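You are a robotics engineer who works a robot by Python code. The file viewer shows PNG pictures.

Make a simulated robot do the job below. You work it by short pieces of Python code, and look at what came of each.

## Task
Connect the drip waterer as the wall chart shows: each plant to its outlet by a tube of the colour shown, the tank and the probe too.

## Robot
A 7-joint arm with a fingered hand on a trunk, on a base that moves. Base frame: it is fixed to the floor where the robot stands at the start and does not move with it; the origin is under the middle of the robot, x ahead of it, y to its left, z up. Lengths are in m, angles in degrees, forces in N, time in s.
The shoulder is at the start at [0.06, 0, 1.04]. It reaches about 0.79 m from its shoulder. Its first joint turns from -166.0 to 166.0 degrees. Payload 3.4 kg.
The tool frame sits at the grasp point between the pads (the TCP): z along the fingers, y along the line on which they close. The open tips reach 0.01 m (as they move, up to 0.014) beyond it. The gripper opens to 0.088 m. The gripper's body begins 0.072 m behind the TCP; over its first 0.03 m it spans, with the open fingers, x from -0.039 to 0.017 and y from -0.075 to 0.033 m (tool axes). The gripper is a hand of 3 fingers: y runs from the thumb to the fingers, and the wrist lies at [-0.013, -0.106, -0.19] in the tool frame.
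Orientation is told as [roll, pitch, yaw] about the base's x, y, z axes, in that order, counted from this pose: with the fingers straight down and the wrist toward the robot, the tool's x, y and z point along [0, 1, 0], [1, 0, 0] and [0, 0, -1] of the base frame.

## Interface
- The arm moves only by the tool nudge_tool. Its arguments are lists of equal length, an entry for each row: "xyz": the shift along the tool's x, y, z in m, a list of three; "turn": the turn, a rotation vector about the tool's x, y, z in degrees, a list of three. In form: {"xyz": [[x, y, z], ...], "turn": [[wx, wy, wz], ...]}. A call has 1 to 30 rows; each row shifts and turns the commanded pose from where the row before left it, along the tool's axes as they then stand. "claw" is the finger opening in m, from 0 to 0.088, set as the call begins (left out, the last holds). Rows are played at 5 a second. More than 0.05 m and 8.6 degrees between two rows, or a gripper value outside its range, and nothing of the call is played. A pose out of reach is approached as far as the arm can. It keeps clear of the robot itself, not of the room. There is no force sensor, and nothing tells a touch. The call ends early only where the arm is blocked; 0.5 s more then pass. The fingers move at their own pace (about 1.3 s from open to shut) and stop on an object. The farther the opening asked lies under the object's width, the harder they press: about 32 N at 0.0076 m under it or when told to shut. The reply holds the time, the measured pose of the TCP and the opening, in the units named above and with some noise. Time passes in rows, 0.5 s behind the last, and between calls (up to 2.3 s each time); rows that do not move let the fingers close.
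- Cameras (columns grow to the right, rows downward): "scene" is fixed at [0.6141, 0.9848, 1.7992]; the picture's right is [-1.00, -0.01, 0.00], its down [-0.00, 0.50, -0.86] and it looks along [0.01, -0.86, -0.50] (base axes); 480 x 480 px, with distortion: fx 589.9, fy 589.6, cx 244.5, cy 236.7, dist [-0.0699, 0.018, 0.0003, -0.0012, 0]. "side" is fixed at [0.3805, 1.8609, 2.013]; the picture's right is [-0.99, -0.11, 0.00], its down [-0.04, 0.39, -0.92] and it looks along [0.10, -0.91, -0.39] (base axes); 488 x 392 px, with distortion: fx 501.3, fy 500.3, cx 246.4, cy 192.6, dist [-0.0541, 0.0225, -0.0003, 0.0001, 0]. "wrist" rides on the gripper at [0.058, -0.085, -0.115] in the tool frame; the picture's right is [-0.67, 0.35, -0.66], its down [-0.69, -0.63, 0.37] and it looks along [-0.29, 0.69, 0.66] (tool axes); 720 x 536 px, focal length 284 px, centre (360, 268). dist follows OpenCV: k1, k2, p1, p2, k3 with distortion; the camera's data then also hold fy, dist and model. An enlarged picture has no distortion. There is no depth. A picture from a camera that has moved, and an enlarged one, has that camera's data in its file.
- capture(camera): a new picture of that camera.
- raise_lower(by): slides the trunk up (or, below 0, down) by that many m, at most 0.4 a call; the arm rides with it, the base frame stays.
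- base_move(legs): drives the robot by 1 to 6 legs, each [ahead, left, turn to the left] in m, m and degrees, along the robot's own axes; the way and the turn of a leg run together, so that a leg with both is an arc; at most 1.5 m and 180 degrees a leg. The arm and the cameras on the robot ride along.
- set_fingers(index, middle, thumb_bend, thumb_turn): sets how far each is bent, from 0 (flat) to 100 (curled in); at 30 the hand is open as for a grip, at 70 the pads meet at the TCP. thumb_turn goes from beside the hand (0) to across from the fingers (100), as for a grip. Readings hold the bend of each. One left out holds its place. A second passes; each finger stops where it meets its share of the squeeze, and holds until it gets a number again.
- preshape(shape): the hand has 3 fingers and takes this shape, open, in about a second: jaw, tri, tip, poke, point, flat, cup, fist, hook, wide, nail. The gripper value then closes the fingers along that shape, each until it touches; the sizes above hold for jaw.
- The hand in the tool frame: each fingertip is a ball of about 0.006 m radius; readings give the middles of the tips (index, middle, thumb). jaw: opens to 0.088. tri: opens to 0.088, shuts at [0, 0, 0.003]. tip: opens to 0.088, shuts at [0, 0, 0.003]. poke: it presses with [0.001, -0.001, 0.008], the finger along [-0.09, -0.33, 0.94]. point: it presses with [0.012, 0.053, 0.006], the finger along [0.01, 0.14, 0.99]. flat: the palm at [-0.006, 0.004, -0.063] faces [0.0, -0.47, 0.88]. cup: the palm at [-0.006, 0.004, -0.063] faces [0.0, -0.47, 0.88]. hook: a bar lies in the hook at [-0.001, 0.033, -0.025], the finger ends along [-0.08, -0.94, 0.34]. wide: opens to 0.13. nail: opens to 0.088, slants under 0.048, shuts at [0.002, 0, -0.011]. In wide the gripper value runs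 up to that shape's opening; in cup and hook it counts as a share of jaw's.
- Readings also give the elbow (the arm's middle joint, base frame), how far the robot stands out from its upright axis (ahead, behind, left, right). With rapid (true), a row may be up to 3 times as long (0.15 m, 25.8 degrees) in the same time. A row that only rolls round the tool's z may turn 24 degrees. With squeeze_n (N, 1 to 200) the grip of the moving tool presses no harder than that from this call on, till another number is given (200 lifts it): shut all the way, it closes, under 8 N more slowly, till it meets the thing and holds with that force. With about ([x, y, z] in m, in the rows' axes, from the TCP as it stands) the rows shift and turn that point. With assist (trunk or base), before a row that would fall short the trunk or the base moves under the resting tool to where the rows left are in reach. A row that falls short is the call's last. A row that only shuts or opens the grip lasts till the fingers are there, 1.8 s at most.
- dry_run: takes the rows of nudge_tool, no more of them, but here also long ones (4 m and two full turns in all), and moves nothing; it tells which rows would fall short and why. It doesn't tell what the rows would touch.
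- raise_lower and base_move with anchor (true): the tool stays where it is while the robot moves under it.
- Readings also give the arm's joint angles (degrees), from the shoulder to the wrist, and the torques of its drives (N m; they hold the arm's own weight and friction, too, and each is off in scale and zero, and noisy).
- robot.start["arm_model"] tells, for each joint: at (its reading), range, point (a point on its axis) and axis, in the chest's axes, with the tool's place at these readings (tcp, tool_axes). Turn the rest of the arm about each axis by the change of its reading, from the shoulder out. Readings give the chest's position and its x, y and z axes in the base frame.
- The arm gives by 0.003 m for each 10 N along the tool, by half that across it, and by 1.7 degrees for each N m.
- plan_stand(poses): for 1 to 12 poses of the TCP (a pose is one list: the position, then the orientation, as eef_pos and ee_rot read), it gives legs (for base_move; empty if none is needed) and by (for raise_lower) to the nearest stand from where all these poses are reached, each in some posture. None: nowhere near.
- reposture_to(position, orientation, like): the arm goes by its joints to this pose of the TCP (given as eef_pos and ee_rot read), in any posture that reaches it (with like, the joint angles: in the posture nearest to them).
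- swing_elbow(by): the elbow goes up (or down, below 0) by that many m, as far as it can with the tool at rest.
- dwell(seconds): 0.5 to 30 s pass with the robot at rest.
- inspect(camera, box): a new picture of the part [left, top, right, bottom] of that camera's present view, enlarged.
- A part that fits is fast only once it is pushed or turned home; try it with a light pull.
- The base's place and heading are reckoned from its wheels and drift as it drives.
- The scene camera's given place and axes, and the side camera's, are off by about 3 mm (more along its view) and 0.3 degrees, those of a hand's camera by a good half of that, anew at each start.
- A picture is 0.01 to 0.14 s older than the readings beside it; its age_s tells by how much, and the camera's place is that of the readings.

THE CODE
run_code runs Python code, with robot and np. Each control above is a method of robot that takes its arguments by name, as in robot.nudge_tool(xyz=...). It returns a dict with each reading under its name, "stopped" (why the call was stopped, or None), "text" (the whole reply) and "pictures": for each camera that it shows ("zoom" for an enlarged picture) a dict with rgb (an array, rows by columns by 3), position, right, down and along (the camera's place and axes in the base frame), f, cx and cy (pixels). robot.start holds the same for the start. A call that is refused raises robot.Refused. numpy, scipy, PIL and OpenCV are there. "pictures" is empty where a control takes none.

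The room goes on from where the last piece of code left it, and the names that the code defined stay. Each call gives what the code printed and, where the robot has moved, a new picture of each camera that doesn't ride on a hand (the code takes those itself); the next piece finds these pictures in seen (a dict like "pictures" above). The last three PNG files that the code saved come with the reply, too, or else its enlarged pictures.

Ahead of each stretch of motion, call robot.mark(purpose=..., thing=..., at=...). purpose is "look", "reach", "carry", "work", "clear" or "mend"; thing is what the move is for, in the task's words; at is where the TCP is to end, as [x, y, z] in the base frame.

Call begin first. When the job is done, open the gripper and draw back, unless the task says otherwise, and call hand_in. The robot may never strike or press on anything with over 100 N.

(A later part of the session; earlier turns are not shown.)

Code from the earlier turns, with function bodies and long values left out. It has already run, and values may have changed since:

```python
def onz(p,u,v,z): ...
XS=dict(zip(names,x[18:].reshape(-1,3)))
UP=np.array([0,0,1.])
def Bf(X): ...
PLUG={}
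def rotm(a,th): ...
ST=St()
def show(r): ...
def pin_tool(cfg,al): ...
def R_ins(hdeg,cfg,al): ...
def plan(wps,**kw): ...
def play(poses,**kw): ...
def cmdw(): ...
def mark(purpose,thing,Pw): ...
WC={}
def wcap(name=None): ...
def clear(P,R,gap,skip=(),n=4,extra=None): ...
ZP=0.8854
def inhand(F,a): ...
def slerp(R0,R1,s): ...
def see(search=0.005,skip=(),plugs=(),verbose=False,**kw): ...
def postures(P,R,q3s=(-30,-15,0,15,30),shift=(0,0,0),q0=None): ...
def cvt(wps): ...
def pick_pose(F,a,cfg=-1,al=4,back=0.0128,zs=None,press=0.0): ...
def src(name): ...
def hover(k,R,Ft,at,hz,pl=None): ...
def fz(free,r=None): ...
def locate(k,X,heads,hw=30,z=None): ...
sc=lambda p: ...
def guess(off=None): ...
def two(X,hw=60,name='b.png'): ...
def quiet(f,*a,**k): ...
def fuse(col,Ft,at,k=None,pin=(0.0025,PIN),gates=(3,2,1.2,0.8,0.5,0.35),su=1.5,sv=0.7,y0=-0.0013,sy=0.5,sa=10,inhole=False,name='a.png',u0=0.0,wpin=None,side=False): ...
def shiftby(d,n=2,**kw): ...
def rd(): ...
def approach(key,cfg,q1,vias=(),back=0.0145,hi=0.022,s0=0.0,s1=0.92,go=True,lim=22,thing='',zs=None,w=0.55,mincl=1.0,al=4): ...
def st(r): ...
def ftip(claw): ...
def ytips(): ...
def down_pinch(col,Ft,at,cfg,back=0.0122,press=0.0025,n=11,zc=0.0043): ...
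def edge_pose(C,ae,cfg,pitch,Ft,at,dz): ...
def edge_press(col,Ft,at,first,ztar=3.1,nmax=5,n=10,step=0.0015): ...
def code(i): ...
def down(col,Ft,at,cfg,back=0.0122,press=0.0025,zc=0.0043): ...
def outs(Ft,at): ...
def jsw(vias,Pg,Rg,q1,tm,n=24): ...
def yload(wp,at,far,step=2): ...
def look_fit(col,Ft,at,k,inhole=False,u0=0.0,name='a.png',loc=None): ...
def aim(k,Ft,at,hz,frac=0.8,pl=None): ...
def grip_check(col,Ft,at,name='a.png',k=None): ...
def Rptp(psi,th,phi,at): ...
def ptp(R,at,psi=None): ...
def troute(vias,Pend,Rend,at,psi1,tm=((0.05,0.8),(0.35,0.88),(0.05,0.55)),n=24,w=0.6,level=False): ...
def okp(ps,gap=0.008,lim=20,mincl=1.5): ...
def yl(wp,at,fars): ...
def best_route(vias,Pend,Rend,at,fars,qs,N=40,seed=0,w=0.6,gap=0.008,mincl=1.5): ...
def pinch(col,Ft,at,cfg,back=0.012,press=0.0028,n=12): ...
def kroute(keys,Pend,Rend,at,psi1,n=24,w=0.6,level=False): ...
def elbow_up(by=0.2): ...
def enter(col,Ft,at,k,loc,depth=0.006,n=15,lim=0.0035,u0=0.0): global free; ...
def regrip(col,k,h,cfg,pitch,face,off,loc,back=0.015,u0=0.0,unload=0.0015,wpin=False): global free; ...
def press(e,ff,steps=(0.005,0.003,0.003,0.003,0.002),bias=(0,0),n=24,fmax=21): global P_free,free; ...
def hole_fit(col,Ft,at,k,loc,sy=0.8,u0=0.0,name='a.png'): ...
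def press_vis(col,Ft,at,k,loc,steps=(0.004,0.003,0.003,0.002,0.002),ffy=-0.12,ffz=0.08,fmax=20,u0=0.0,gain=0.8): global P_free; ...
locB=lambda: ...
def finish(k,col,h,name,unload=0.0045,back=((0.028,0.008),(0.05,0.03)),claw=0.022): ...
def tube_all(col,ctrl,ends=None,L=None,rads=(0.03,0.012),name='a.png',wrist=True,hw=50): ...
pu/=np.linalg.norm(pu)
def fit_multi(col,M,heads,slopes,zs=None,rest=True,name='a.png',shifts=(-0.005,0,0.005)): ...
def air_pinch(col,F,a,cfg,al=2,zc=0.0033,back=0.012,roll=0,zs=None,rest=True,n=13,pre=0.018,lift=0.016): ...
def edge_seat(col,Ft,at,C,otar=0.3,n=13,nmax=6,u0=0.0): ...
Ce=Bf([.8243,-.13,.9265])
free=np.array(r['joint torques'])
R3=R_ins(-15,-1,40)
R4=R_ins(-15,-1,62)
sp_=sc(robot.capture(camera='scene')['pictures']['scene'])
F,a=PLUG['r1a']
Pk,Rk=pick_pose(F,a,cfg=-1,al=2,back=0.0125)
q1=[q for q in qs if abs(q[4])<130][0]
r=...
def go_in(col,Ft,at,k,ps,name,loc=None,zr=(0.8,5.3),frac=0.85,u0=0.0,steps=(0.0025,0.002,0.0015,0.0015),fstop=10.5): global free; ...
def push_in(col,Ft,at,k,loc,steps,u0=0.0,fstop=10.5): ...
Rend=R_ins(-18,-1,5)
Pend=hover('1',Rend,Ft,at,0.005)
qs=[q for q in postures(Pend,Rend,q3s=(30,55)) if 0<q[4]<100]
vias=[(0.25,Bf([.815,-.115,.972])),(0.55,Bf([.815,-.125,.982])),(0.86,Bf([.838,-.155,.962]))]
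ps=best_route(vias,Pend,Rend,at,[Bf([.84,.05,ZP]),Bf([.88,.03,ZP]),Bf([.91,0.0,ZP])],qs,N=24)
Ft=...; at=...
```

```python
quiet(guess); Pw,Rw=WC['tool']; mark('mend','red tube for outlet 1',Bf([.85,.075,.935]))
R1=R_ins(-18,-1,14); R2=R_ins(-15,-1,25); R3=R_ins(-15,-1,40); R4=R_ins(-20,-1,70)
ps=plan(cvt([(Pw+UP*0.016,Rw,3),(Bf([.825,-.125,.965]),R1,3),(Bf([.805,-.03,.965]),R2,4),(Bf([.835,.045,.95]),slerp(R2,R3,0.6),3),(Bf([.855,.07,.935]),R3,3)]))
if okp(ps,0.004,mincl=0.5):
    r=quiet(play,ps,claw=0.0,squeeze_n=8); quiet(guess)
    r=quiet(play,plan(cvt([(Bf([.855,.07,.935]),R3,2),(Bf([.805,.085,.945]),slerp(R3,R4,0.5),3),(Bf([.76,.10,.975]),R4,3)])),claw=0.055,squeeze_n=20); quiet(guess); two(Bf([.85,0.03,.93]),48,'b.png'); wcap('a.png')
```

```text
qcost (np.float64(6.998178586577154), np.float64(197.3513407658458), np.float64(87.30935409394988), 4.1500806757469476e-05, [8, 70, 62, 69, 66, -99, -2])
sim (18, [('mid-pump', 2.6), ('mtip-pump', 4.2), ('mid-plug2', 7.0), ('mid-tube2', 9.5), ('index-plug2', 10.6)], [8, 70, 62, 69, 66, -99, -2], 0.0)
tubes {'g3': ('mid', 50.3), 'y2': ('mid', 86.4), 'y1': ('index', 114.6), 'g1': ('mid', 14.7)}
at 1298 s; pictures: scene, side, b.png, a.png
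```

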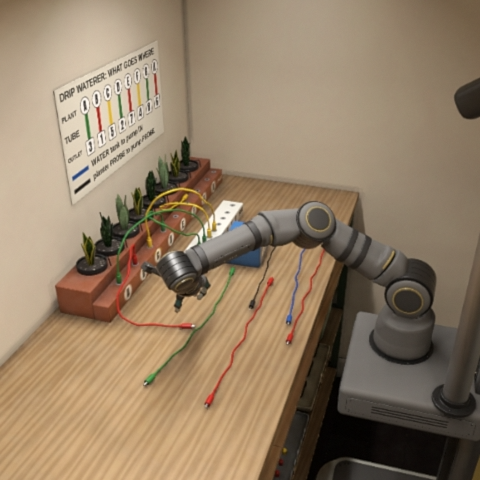

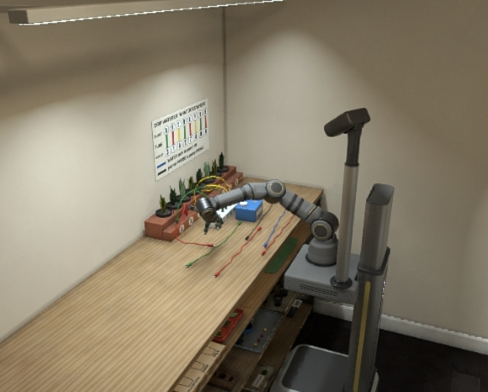

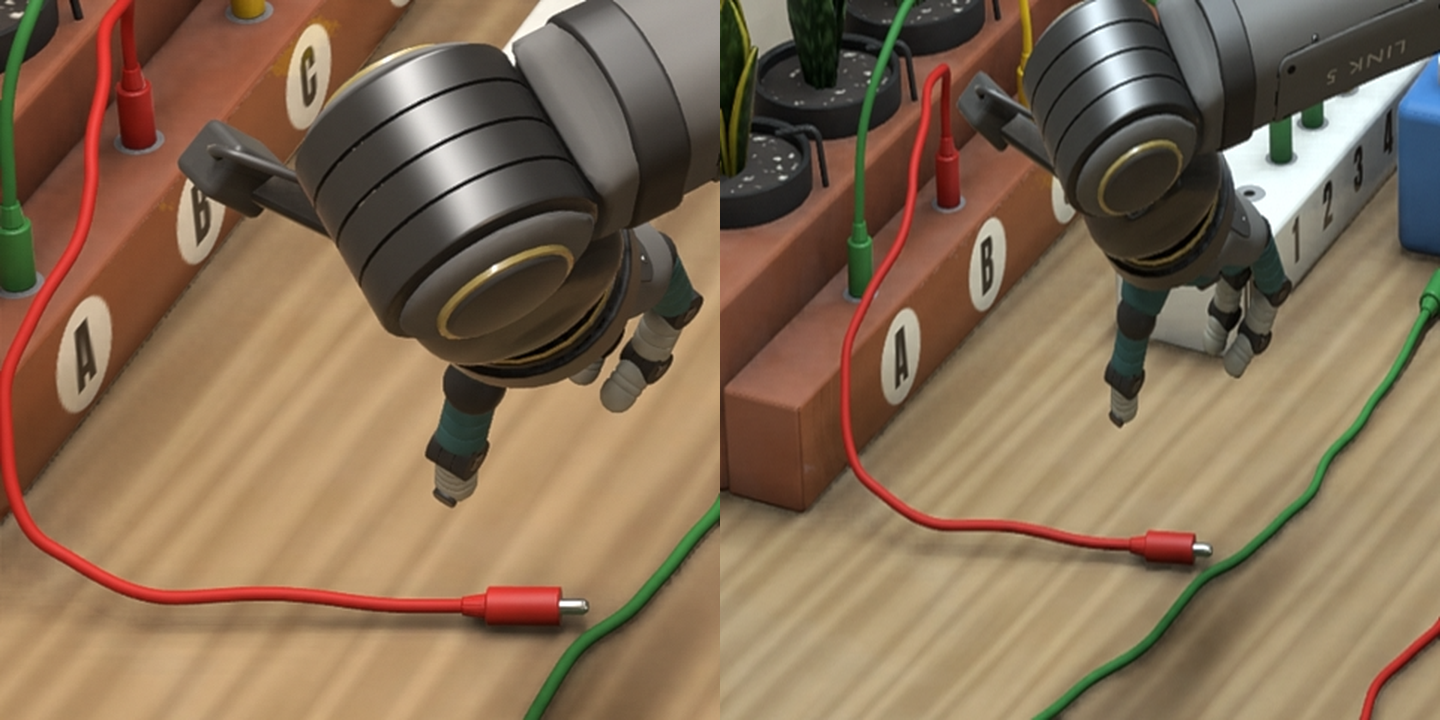

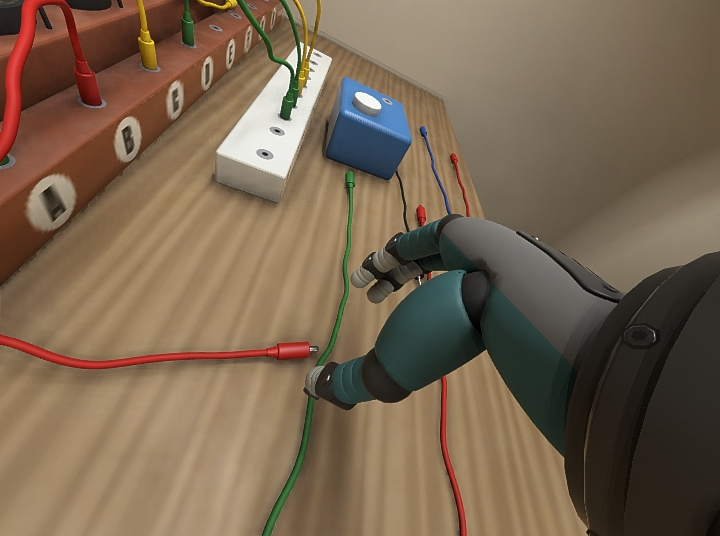

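```python
for n in ['pinch','approach','edge_seat','edge_pose','best_route','go_in','regrip','press_vis','finish']:
    print(src(n))
```

```text
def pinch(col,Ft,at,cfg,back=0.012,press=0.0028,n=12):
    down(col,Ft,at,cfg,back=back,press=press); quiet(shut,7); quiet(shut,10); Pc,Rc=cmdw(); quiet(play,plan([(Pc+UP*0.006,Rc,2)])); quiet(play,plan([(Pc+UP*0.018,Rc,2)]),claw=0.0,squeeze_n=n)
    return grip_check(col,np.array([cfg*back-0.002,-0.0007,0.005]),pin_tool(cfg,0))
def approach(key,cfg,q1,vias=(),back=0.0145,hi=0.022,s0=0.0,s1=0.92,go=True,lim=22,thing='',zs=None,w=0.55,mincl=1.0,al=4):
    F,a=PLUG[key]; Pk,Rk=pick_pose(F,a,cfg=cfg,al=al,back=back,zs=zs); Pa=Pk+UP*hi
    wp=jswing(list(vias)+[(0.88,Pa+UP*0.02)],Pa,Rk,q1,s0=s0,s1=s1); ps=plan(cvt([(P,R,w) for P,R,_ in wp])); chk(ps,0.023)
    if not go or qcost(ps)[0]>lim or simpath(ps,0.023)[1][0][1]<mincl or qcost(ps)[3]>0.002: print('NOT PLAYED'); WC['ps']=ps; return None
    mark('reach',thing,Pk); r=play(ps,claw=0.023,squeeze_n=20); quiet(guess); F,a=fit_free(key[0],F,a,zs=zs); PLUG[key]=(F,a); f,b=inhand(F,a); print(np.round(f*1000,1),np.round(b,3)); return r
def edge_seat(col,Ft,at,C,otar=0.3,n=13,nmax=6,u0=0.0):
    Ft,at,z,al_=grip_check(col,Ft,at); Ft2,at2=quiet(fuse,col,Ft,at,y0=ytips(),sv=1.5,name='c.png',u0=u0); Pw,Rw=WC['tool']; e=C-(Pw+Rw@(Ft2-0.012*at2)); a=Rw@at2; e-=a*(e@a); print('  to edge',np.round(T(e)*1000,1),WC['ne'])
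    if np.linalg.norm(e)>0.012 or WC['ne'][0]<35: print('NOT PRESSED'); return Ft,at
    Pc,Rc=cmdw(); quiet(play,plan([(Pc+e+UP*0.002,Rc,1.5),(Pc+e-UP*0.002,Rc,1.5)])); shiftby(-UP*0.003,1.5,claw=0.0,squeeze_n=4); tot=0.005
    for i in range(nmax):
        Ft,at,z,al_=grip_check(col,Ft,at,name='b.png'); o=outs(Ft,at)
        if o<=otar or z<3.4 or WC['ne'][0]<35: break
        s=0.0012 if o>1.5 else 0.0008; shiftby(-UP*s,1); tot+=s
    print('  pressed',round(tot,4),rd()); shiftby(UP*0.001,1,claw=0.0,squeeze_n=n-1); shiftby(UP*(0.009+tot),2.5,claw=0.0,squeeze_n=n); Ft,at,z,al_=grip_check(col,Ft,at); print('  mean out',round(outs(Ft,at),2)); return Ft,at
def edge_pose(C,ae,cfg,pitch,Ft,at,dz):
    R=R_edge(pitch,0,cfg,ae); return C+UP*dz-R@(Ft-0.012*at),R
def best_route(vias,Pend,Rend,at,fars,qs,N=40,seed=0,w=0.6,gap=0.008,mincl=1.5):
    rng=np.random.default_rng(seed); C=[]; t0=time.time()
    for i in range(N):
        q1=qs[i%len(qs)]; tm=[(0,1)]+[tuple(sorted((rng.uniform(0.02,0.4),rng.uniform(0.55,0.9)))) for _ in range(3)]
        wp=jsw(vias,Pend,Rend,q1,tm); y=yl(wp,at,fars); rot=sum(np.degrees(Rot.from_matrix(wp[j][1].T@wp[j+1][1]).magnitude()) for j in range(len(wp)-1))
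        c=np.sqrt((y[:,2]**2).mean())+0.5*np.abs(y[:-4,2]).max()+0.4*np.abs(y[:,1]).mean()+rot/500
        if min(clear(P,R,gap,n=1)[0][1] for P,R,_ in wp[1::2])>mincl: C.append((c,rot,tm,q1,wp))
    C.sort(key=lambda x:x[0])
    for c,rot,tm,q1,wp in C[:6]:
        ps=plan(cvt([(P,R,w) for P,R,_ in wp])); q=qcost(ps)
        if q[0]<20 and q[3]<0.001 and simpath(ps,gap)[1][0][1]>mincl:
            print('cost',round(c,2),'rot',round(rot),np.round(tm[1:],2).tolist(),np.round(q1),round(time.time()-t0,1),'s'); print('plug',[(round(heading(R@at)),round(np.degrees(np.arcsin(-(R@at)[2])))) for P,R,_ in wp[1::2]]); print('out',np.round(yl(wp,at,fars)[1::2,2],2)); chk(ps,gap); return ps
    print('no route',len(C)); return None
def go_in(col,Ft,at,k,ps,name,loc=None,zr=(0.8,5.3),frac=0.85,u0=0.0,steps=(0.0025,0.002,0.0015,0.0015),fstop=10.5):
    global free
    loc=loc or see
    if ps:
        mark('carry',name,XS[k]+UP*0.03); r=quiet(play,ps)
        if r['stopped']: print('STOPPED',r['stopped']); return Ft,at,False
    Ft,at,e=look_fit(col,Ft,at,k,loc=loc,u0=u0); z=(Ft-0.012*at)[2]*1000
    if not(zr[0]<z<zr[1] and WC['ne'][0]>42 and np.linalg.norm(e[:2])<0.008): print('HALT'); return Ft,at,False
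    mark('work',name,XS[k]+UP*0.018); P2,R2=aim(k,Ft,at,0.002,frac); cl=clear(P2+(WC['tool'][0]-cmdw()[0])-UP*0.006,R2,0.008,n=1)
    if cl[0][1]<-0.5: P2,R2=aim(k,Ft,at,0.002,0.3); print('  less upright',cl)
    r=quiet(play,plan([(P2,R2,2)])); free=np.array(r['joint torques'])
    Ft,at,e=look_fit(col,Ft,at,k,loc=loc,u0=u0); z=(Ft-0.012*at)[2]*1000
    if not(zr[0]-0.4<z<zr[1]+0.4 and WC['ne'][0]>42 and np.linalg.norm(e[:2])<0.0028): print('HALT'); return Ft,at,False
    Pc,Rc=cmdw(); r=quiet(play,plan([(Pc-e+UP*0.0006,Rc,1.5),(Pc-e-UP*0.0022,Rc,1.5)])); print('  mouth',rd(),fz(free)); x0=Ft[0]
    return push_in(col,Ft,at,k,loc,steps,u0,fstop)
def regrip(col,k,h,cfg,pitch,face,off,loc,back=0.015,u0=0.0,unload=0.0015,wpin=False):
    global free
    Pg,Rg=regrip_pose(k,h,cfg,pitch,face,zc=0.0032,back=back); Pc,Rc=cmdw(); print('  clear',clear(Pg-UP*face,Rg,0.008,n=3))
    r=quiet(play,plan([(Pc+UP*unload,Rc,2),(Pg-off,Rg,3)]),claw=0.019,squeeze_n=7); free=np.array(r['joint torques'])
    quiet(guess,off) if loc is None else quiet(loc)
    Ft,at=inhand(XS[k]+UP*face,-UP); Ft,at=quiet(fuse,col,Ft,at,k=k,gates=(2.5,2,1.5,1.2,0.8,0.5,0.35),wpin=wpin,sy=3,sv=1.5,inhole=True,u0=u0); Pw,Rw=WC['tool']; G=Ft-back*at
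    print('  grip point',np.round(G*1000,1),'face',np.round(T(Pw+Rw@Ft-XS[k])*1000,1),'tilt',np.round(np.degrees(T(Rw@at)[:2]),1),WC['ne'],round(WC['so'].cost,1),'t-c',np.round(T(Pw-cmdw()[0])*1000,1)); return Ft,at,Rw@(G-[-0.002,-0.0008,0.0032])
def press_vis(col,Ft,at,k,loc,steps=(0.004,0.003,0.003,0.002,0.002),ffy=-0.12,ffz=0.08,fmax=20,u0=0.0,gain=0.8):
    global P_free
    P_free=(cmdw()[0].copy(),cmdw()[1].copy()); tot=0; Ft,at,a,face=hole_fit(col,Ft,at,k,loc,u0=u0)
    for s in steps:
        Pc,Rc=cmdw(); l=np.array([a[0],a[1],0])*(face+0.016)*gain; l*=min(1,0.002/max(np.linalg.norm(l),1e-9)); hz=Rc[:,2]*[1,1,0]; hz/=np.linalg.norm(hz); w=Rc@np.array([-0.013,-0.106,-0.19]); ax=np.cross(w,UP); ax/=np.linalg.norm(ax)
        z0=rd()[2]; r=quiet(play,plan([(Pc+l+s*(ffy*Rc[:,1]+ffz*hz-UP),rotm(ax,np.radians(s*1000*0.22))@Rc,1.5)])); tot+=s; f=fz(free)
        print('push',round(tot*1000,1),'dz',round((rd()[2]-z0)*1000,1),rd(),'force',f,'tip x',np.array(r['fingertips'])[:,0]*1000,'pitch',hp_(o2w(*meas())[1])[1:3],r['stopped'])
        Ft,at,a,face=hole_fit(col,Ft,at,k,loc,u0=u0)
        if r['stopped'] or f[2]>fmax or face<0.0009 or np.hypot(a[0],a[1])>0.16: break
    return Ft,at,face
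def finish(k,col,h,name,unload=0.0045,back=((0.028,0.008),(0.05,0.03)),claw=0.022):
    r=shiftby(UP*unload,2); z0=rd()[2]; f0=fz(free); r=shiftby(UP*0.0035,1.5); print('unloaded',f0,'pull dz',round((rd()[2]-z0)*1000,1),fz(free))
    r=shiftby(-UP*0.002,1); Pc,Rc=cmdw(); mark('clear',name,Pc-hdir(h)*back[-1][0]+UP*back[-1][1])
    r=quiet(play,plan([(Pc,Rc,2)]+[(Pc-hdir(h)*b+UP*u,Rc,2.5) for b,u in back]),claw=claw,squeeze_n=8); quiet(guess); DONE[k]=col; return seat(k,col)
at 1298 s; pictures: none, as the robot has not moved
```

```python
import inspect as _i
try:
    N_=len(PIECES)
except Exception as e: print(e)
print(src('code'))
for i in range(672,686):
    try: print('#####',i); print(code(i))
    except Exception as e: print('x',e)
```

```text
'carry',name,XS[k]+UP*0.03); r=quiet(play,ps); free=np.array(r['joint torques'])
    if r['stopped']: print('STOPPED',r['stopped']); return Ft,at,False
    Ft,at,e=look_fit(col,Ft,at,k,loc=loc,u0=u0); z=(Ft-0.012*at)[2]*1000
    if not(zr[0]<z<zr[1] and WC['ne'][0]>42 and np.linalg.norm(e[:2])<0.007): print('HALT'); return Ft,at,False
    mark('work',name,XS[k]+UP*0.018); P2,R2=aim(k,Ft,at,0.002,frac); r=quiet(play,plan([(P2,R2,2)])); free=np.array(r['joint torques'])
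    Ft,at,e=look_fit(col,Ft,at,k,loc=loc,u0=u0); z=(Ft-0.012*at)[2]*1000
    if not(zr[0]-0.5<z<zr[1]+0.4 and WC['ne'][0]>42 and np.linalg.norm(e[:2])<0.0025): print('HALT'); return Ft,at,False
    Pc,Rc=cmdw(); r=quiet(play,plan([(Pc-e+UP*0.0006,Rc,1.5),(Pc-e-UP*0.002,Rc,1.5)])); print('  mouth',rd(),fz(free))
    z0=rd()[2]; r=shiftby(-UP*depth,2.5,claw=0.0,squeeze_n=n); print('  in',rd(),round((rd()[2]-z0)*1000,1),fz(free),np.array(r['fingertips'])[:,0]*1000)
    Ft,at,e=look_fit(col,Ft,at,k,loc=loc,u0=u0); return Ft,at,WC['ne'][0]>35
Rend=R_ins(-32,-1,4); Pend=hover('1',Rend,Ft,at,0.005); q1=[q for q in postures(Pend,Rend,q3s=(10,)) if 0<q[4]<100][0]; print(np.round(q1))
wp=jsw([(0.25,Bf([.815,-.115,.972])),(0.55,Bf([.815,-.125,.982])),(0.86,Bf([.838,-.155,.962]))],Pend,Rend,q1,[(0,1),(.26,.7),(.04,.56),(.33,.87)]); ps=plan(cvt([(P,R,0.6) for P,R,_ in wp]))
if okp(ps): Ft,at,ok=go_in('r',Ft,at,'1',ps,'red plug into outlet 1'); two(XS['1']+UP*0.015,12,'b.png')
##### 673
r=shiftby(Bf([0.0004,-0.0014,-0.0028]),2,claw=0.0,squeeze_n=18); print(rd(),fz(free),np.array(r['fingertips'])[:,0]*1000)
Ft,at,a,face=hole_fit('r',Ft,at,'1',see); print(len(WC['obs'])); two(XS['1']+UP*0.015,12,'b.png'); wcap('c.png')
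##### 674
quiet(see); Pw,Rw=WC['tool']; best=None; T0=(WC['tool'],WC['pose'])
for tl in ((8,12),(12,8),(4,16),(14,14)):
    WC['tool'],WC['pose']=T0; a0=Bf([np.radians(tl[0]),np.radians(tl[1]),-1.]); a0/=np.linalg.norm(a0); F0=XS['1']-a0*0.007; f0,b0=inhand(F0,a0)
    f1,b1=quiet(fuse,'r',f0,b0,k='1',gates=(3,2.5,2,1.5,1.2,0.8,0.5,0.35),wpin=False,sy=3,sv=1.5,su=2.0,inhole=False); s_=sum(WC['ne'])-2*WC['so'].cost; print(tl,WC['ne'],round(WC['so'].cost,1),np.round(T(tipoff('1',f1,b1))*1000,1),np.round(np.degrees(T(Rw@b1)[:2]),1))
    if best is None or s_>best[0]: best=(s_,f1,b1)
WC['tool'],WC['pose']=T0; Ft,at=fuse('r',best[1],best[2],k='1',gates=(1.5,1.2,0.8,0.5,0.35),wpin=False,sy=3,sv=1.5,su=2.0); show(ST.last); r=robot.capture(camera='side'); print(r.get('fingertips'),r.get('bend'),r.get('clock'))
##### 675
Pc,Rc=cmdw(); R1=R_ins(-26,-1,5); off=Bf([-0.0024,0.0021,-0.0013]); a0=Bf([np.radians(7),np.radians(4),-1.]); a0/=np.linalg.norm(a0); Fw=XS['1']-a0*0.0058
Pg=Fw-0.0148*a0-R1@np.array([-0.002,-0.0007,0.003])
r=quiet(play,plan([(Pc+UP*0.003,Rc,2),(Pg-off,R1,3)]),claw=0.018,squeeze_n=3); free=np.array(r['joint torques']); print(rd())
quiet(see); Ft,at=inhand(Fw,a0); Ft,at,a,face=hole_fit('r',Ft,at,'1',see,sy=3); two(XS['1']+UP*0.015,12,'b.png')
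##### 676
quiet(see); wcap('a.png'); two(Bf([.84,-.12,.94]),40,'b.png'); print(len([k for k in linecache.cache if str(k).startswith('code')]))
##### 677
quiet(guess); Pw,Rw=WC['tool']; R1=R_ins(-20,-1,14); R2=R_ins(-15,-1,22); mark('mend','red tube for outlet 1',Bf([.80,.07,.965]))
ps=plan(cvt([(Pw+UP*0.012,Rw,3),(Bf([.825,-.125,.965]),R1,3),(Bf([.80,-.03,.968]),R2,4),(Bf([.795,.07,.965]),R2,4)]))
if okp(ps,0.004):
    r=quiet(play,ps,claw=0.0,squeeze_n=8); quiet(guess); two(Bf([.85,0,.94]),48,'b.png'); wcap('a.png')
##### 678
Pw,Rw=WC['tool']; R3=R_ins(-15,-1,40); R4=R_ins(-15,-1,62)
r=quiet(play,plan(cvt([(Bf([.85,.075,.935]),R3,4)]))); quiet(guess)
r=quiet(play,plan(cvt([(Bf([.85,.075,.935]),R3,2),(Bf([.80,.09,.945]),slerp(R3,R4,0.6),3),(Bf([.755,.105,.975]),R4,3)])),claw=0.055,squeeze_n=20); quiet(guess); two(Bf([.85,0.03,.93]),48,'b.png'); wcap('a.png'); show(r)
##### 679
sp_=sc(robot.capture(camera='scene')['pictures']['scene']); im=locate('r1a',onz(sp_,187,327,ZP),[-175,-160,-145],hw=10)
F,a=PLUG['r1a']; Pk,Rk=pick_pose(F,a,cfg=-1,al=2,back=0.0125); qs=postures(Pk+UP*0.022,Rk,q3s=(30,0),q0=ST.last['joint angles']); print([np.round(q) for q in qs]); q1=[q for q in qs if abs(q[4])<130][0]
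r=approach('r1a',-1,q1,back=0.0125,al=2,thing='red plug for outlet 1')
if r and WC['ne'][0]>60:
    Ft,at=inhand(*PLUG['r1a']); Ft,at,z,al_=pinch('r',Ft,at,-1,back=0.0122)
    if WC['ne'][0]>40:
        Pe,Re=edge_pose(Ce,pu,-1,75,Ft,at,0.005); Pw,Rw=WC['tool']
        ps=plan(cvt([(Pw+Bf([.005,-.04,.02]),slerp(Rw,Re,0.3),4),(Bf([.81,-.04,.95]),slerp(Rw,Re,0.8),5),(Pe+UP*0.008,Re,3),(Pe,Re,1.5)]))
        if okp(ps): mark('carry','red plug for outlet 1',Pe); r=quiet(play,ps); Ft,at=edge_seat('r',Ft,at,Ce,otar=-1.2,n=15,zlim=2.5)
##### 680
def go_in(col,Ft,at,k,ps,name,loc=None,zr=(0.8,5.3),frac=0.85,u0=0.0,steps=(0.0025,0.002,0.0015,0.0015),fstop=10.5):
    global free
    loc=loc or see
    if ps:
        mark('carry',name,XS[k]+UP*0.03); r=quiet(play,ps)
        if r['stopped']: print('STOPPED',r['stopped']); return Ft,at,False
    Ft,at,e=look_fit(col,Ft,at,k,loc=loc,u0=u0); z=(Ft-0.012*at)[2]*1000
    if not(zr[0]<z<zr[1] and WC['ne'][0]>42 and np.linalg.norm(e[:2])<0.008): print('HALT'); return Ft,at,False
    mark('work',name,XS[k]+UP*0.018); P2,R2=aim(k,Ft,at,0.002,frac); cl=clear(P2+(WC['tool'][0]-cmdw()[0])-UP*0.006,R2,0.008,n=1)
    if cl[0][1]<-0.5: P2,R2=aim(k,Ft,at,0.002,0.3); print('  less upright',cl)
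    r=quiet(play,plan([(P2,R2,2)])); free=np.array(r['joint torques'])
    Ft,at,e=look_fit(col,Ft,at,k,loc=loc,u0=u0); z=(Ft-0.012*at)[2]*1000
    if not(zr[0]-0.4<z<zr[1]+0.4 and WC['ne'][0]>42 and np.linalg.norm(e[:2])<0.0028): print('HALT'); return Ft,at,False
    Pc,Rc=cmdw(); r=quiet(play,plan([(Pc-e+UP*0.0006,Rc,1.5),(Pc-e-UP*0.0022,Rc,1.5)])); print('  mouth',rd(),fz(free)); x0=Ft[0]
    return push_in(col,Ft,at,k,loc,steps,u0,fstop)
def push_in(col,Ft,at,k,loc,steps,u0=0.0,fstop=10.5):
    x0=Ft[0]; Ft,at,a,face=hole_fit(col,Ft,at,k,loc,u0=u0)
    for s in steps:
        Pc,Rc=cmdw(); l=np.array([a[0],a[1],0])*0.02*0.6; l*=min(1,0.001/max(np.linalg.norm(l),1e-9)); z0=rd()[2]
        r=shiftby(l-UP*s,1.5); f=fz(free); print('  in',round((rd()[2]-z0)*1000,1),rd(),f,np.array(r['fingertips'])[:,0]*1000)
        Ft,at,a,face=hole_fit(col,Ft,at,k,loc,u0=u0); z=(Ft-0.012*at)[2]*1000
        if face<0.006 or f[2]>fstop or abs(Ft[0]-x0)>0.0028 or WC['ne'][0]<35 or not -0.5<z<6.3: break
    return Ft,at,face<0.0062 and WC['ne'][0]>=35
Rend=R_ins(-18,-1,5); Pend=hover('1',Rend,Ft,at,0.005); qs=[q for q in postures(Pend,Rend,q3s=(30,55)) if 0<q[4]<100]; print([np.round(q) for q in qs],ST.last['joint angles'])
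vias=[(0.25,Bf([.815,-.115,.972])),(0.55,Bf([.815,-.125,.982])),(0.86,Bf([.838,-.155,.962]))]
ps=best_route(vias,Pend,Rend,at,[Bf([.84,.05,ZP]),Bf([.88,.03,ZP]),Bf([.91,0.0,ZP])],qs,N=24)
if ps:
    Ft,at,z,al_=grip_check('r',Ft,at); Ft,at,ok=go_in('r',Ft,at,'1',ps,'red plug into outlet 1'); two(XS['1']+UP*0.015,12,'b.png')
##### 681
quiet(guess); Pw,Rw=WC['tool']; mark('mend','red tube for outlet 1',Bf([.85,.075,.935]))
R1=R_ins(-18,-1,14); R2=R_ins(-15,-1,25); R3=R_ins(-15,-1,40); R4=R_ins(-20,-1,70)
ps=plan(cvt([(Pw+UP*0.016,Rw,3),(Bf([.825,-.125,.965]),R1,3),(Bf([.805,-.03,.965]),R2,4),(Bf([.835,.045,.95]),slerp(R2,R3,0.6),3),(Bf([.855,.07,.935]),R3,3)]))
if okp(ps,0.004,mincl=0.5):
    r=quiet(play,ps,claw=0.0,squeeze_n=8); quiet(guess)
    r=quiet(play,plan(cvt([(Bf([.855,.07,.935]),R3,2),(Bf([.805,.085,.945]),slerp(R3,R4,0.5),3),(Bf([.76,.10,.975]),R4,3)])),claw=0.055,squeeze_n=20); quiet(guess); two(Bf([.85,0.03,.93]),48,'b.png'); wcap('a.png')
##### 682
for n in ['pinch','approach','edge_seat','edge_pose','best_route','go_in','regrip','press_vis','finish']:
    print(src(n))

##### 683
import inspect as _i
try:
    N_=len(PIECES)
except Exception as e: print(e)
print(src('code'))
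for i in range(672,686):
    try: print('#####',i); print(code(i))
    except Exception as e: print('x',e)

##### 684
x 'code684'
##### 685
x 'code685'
at 1298 s; pictures: none, as the robot has not moved
```

```python
for n in ['down','grip_check','outs','look_fit','aim','hole_fit','fuse','locate','pick_pose','R_ins','hover','regrip_pose']:
    print(src(n))
sp_=sc(robot.capture(camera='scene')['pictures']['scene']); im=locate('r1a',onz(sp_,186,326,ZP),[-175,-160,-145],hw=10)
two(Bf([.80,0.0,.90]),90,'b.png')
```

```text
(col, Ft, at, C, otar=0.3, n=13, nmax=6, u0=0.0, zlim=2.6)
r1a [0.7619 0.0802 0.8854] yaw -163.7 pitch -0.0 [161] 14.4
at 1298 s; pictures: b.png
```

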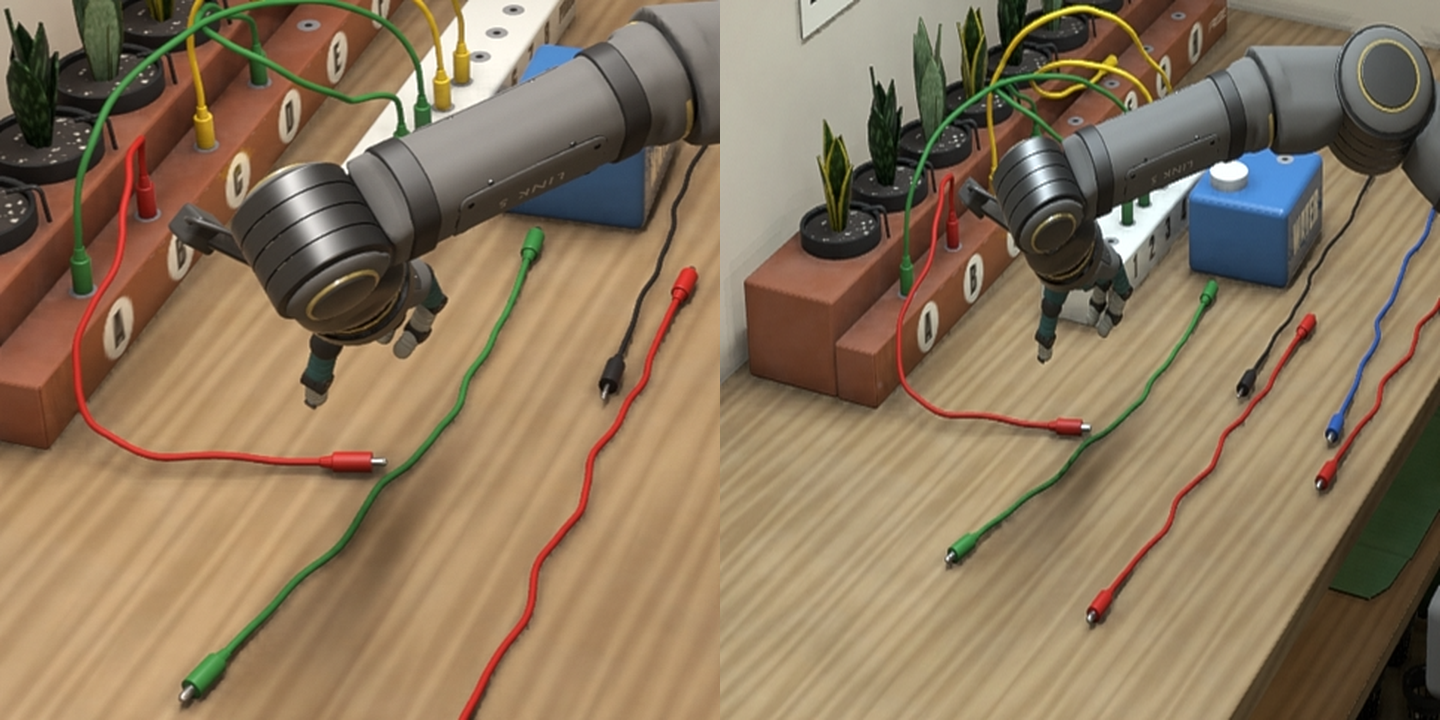

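```python
F,a=PLUG['r1a']; Pk,Rk=pick_pose(F,a,cfg=-1,al=2,back=0.012); qs=postures(Pk+UP*0.022,Rk,q3s=(30,0),q0=ST.last['joint angles']); print([np.round(q) for q in qs]); q1=[q for q in qs if abs(q[4])<130][0]
r=approach('r1a',-1,q1,back=0.012,al=2,thing='red plug for outlet 1')
if r and WC['ne'][0]>60:
    Ft,at=inhand(*PLUG['r1a']); Ft,at,z,al_=pinch('r',Ft,at,-1,back=0.0116)
    if WC['ne'][0]>40:
        Pe,Re=edge_pose(Ce,pu,-1,76,Ft,at,0.005); Pw,Rw=WC['tool']
        ps=plan(cvt([(Pw+Bf([.005,-.04,.02]),slerp(Rw,Re,0.3),4),(Bf([.81,-.04,.95]),slerp(Rw,Re,0.8),5),(Pe+UP*0.008,Re,3),(Pe,Re,1.5)]))
        if okp(ps): mark('carry','red plug for outlet 1',Pe); r=quiet(play,ps); Ft,at=edge_seat('r',Ft,at,Ce,otar=-0.3,n=22,zlim=3.2)
```

```text
[array([ -3.,  48.,  30.,  71., 122., -83., -64.]), array([-21.,  44.,   0.,  71., 143., -74., -72.]), array([-21.,  44.,   0.,  71., -37.,  74., 108.]), array([ -3.,  48.,  30.,  71., -58.,  83., 116.])]
qcost (np.float64(3.016238912948154), np.float64(86.76219654632652), np.float64(96.6236725039082), 9.566240532612723e-05, [12, 61, 61, 71, 98, -97, -60])
sim (17, [('mtip-table', 24.6), ('mid-table', 30.0), ('palm-table', 93.7), ('mid-pump', 120.7), ('index-pump', 155.5)], [12, 61, 61, 71, 98, -97, -60], 0.0001)
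tubes {'g3': ('index', 179.1), 'y2': ('mid', 318.2), 'y1': ('index', 262.5), 'g1': ('mid', 241.7)}
t 1301.4 stopped None TCP(dtz) [0.7768 0.0841 0.9147] off cmd mm [0.3 2.4 1.7] deg [ 0.1 -0.1 -0.3] gap 0.0234
  q [9.4, 58.1, 55.7, 69.4, 102.7, -94.3, -60.3] tq [0.35, -10.58, 3.33, -4.3, -0.34, -0.08, 0.12] elbow [ 0.5084 -0.0124  1.1667] tips [[0.0044, 0.017, 0.0031], [-0.0101, 0.017, 0.0022], [0.0001, -0.0172, 0.0023]] [59.0, 60.0, 59.0, 100.0]
[0.7629 0.0806 0.8855] head -164.5 slope 0.3 [111, 144] 15.3 [0.08 0.09 0.1  0.7  0.18]
[-12.1   0.3  27. ] [-0.999 -0.012  0.04 ]
down [0.7785 0.0826 0.8898] [1.1 1.6 1.9] None
  t 1306.7 z 5.54 al 6.6 ay -0.02 face x -13.9 out [1.4 3.6 3.8] n [67] gap 0.0081
qcost (np.float64(14.769258457324838), np.float64(333.684082747945), np.float64(21.567196868767034), 7.769414987790758e-05, [68, 52, 68, 97, 96, -22, -141])
sim (15, [('ttip-pump', 6.2), ('mtip-pump', 11.2), ('itip-pump', 11.5), ('thumb-pump', 14.6), ('mtip-table', 20.0)], [68, 52, 68, 97, 96, -22, -141], 0.0001)
tubes {'g3': ('mid', 71.5), 'y2': ('palm', 117.0), 'y1': ('palm', 91.4), 'g1': ('mid', 44.5)}
  t 1310.2 z 7.19 al 5.5 ay 0.01 face x -14.3 out [3.5 5.1 5.5] n [47] gap 0.0069
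  to edge [ 0.5  0.1 -4.2] [50, 42]
  t 1312.6 z 7.14 al 3.9 ay 0.01 face x -15.1 out [3.  4.6 4.9] n [54] gap 0.0083
  t 1313.4 z 7.14 al 3.4 ay 0.01 face x -15.0 out [3.1 5.2 4.9] n [54] gap 0.0075
  t 1314.1 z 6.13 al 3.5 ay 0.01 face x -14.8 out [2.1 4.2 3.3] n [58] gap 0.0076
  t 1314.8 z 5.36 al 3.7 ay 0.01 face x -14.7 out [1.3 3.5 2.6] n [62] gap 0.0081
  t 1315.7 z 2.23 al 3.5 ay -0.0 face x -15.0 out [-1.8  0.3  0.5] n [76] gap 0.0082
  pressed 0.0098 [ 0.8257 -0.1286  0.9282]
  t 1318.1 z 2.41 al 9.1 ay -0.01 face x -14.3 out [-1.4  0.5 -0.1] n [42] gap 0.0062
  mean out -0.25
at 1318 s; pictures: scene, side, c.png, b.png, a.png
```

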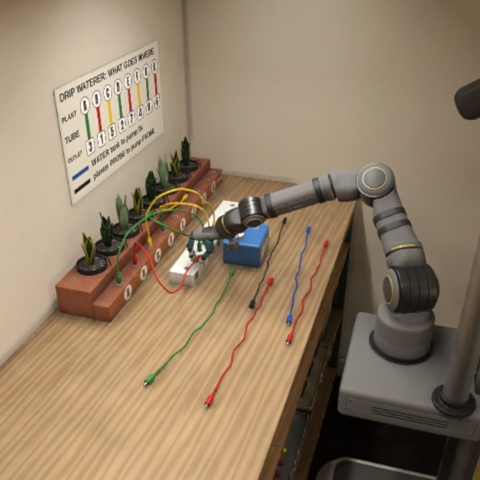

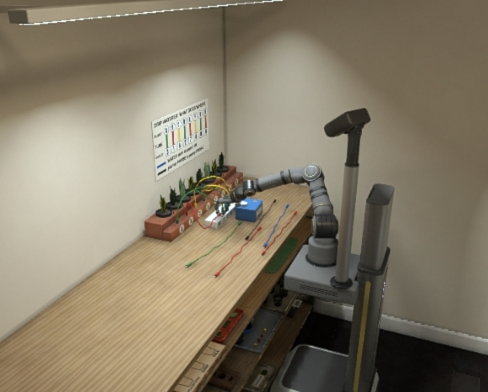

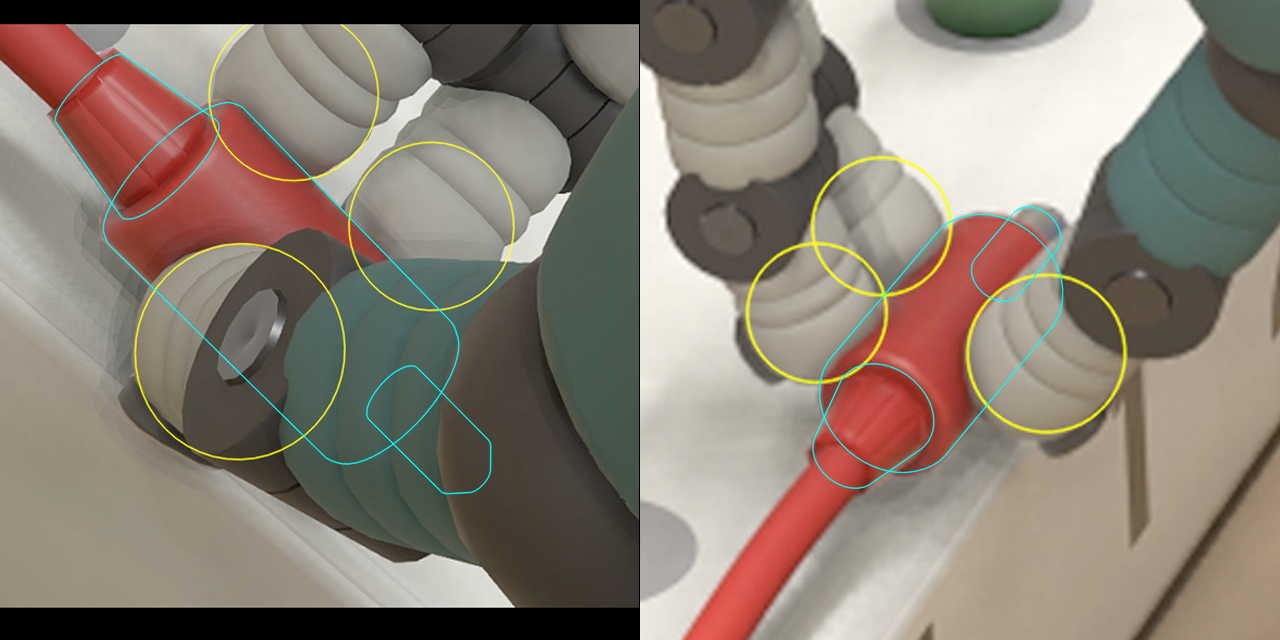

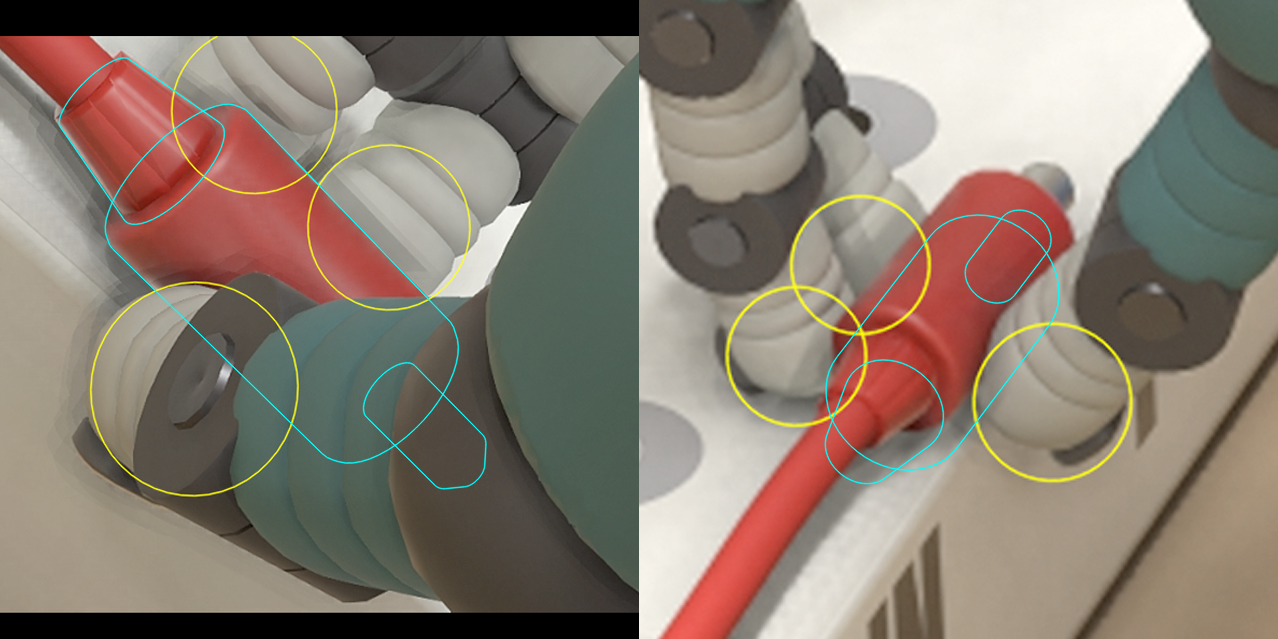

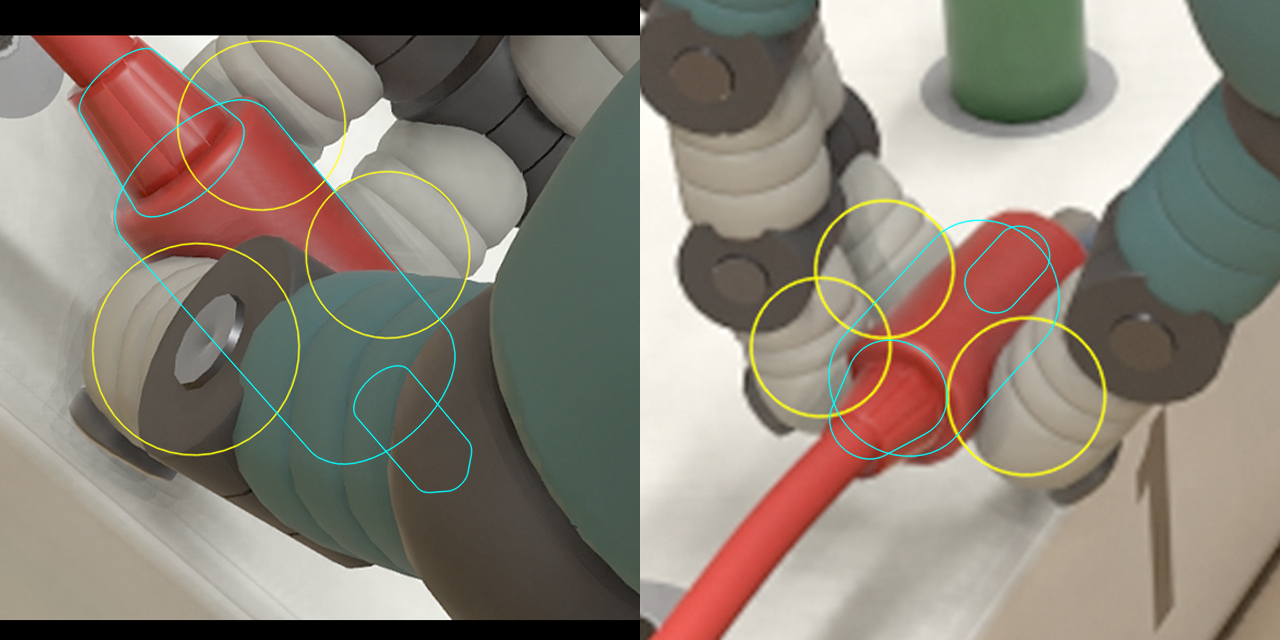

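```python
print(src('fit_multi'))
quiet(see); T0=(WC['tool'],WC['pose']); best=None
for al0,ay0 in ((0,0),(9,0),(-8,0),(18,0),(9,-0.08),(9,0.08)):
    WC['tool'],WC['pose']=T0; a0=pin_tool(-1,al0)+np.array([0,ay0,0]); a0/=np.linalg.norm(a0); f0=np.array([-0.0023,-0.0008,0.0027])+0.012*a0
    f1,b1=quiet(fuse,'r',f0,a0,y0=ytips(),gates=(2.5,2,1.5,1.2,0.8,0.5,0.35),sv=1.5); s_=sum(WC['ne'])-2*WC['so'].cost
    print(al0,ay0,WC['ne'],round(WC['so'].cost,1),np.round((f1-0.012*b1)*1000,1),np.round(b1,3),round(outs(f1,b1),2))
    if best is None or s_>best[0]: best=(s_,f1,b1)
WC['tool'],WC['pose']=T0; Ft,at=fuse('r',best[1],best[2],y0=ytips(),gates=(1.2,0.8,0.5,0.35),sv=1.5); show(ST.last)
```

```text
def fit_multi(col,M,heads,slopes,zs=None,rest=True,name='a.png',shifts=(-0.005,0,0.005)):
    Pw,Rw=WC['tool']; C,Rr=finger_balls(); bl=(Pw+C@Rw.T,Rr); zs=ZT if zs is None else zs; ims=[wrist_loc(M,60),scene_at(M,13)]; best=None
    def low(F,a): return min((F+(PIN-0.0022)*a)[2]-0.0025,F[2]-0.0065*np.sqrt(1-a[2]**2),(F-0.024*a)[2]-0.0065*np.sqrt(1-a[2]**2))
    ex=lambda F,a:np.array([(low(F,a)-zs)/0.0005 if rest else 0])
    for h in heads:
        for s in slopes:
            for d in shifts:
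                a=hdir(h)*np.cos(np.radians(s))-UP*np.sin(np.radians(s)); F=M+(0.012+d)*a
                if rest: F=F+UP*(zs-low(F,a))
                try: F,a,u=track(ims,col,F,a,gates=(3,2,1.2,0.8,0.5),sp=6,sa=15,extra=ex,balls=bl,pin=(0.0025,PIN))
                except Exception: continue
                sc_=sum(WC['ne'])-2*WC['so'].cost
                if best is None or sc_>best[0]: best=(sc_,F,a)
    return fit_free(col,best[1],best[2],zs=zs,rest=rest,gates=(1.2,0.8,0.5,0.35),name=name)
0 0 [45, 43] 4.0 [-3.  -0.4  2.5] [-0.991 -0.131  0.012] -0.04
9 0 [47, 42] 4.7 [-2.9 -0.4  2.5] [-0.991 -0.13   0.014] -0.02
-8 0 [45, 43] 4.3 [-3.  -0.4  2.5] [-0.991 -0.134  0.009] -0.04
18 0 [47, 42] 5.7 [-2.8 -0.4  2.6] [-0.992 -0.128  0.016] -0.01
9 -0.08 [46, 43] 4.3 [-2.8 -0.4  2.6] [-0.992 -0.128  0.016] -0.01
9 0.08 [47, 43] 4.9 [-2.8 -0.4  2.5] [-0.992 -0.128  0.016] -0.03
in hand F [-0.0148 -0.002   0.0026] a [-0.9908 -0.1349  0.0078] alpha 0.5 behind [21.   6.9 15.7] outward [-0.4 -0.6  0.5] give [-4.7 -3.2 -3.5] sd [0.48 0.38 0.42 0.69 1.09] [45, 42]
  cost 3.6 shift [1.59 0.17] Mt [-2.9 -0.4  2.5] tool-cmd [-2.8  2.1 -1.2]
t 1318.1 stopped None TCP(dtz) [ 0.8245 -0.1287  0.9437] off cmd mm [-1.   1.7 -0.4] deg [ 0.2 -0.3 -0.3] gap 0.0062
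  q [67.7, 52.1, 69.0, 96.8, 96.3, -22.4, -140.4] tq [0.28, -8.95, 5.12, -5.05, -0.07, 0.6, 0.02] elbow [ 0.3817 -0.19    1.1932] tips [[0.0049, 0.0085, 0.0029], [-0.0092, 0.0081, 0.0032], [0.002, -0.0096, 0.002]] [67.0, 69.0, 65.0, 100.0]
at 1318 s; pictures: a.png
```

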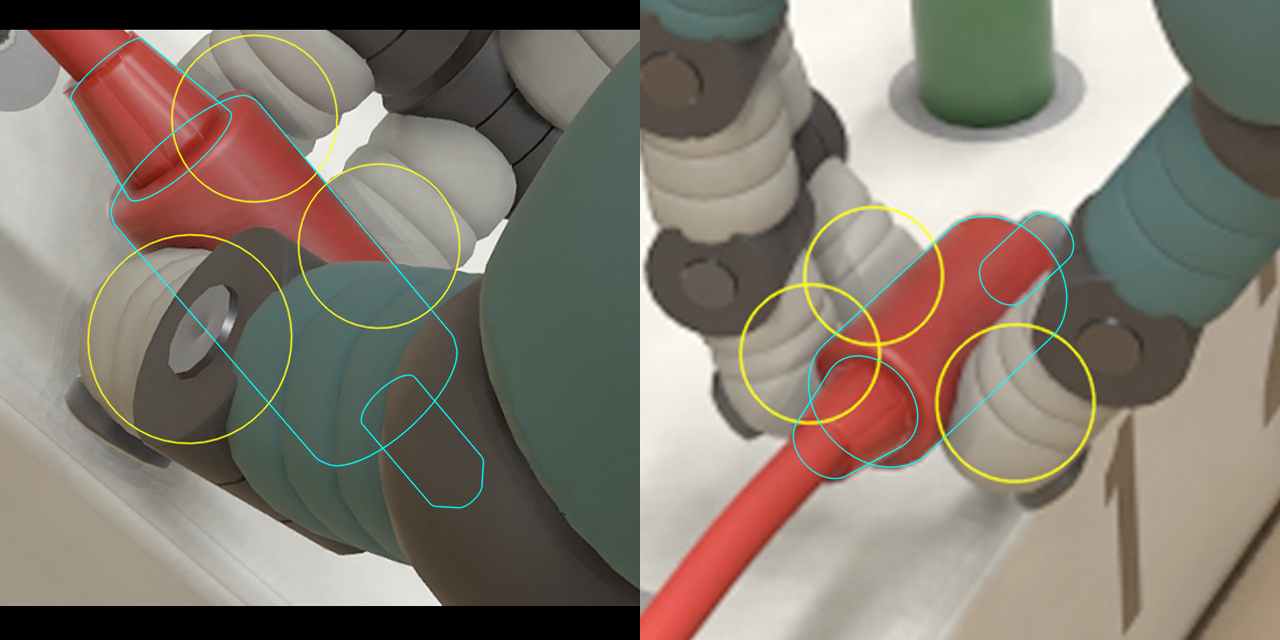

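```python
def R_up(h,cfg,at,frac=1.0,al=5):
    R=R_ins(h,cfg,al); a_=R@at; ax=np.cross(a_,-UP); s=np.linalg.norm(ax); return rotm(ax/s,np.arcsin(s)*frac)@R
for h in (-10,-20,-30):
  for fr in (1,0.6):
    R=R_up(h,-1,at,fr); P=hover('1',R,Ft,at,-0.004); print(h,fr,clear(P,R,0.007,n=4),[np.round(q) for q in postures(P,R,q3s=(30,55)) if 0<q[4]<100])
print(src('clear')); print(src('press')); print(src('press_home'))
```

```text
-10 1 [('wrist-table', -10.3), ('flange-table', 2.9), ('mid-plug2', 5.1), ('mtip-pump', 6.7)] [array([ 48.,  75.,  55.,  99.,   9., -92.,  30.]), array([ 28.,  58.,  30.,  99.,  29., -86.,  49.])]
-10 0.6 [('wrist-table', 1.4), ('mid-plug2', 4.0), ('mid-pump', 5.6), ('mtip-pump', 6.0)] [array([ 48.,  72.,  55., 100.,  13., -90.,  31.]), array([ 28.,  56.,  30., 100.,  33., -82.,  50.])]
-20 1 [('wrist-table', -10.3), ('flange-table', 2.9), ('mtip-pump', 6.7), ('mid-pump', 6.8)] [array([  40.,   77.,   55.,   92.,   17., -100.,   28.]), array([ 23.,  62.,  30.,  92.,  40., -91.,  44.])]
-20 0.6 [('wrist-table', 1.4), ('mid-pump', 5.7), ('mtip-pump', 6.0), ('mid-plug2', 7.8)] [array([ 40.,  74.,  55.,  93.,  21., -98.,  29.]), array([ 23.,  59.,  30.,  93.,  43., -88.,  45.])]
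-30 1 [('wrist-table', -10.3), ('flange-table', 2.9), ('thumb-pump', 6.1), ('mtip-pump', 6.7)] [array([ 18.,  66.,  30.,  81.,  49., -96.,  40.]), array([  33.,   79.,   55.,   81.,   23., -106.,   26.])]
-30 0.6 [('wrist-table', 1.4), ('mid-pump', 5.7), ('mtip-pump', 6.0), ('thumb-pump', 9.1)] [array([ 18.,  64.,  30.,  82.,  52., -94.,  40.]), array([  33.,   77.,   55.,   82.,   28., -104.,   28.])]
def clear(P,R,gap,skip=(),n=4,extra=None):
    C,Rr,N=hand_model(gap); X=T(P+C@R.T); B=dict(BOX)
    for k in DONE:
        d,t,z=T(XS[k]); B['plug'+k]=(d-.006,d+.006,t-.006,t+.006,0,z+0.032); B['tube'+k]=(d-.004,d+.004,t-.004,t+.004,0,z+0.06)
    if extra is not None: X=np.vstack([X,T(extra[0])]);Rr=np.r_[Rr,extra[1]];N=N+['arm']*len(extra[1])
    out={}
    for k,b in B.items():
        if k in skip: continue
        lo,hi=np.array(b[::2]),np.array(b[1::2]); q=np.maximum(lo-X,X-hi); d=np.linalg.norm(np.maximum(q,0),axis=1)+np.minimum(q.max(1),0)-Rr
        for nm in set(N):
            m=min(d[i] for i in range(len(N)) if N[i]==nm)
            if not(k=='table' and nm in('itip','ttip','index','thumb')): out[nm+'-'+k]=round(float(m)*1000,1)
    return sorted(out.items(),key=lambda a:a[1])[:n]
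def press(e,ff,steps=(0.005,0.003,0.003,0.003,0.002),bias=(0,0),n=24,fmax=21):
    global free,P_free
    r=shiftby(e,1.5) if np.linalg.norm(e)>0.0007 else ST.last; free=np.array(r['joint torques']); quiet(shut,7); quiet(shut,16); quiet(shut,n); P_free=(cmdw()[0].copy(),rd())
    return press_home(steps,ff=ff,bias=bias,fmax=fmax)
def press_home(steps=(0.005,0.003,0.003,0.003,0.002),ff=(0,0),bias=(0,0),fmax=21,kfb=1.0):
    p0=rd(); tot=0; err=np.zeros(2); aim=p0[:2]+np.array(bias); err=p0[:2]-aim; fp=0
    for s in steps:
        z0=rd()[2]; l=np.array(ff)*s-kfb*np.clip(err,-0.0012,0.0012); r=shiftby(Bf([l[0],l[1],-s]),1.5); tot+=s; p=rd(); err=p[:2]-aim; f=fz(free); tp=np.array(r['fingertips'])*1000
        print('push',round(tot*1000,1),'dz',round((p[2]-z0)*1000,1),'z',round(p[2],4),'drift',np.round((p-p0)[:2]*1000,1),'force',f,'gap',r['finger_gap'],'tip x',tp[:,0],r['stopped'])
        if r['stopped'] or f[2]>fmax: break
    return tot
at 1318 s; pictures: none, as the robot has not moved
```

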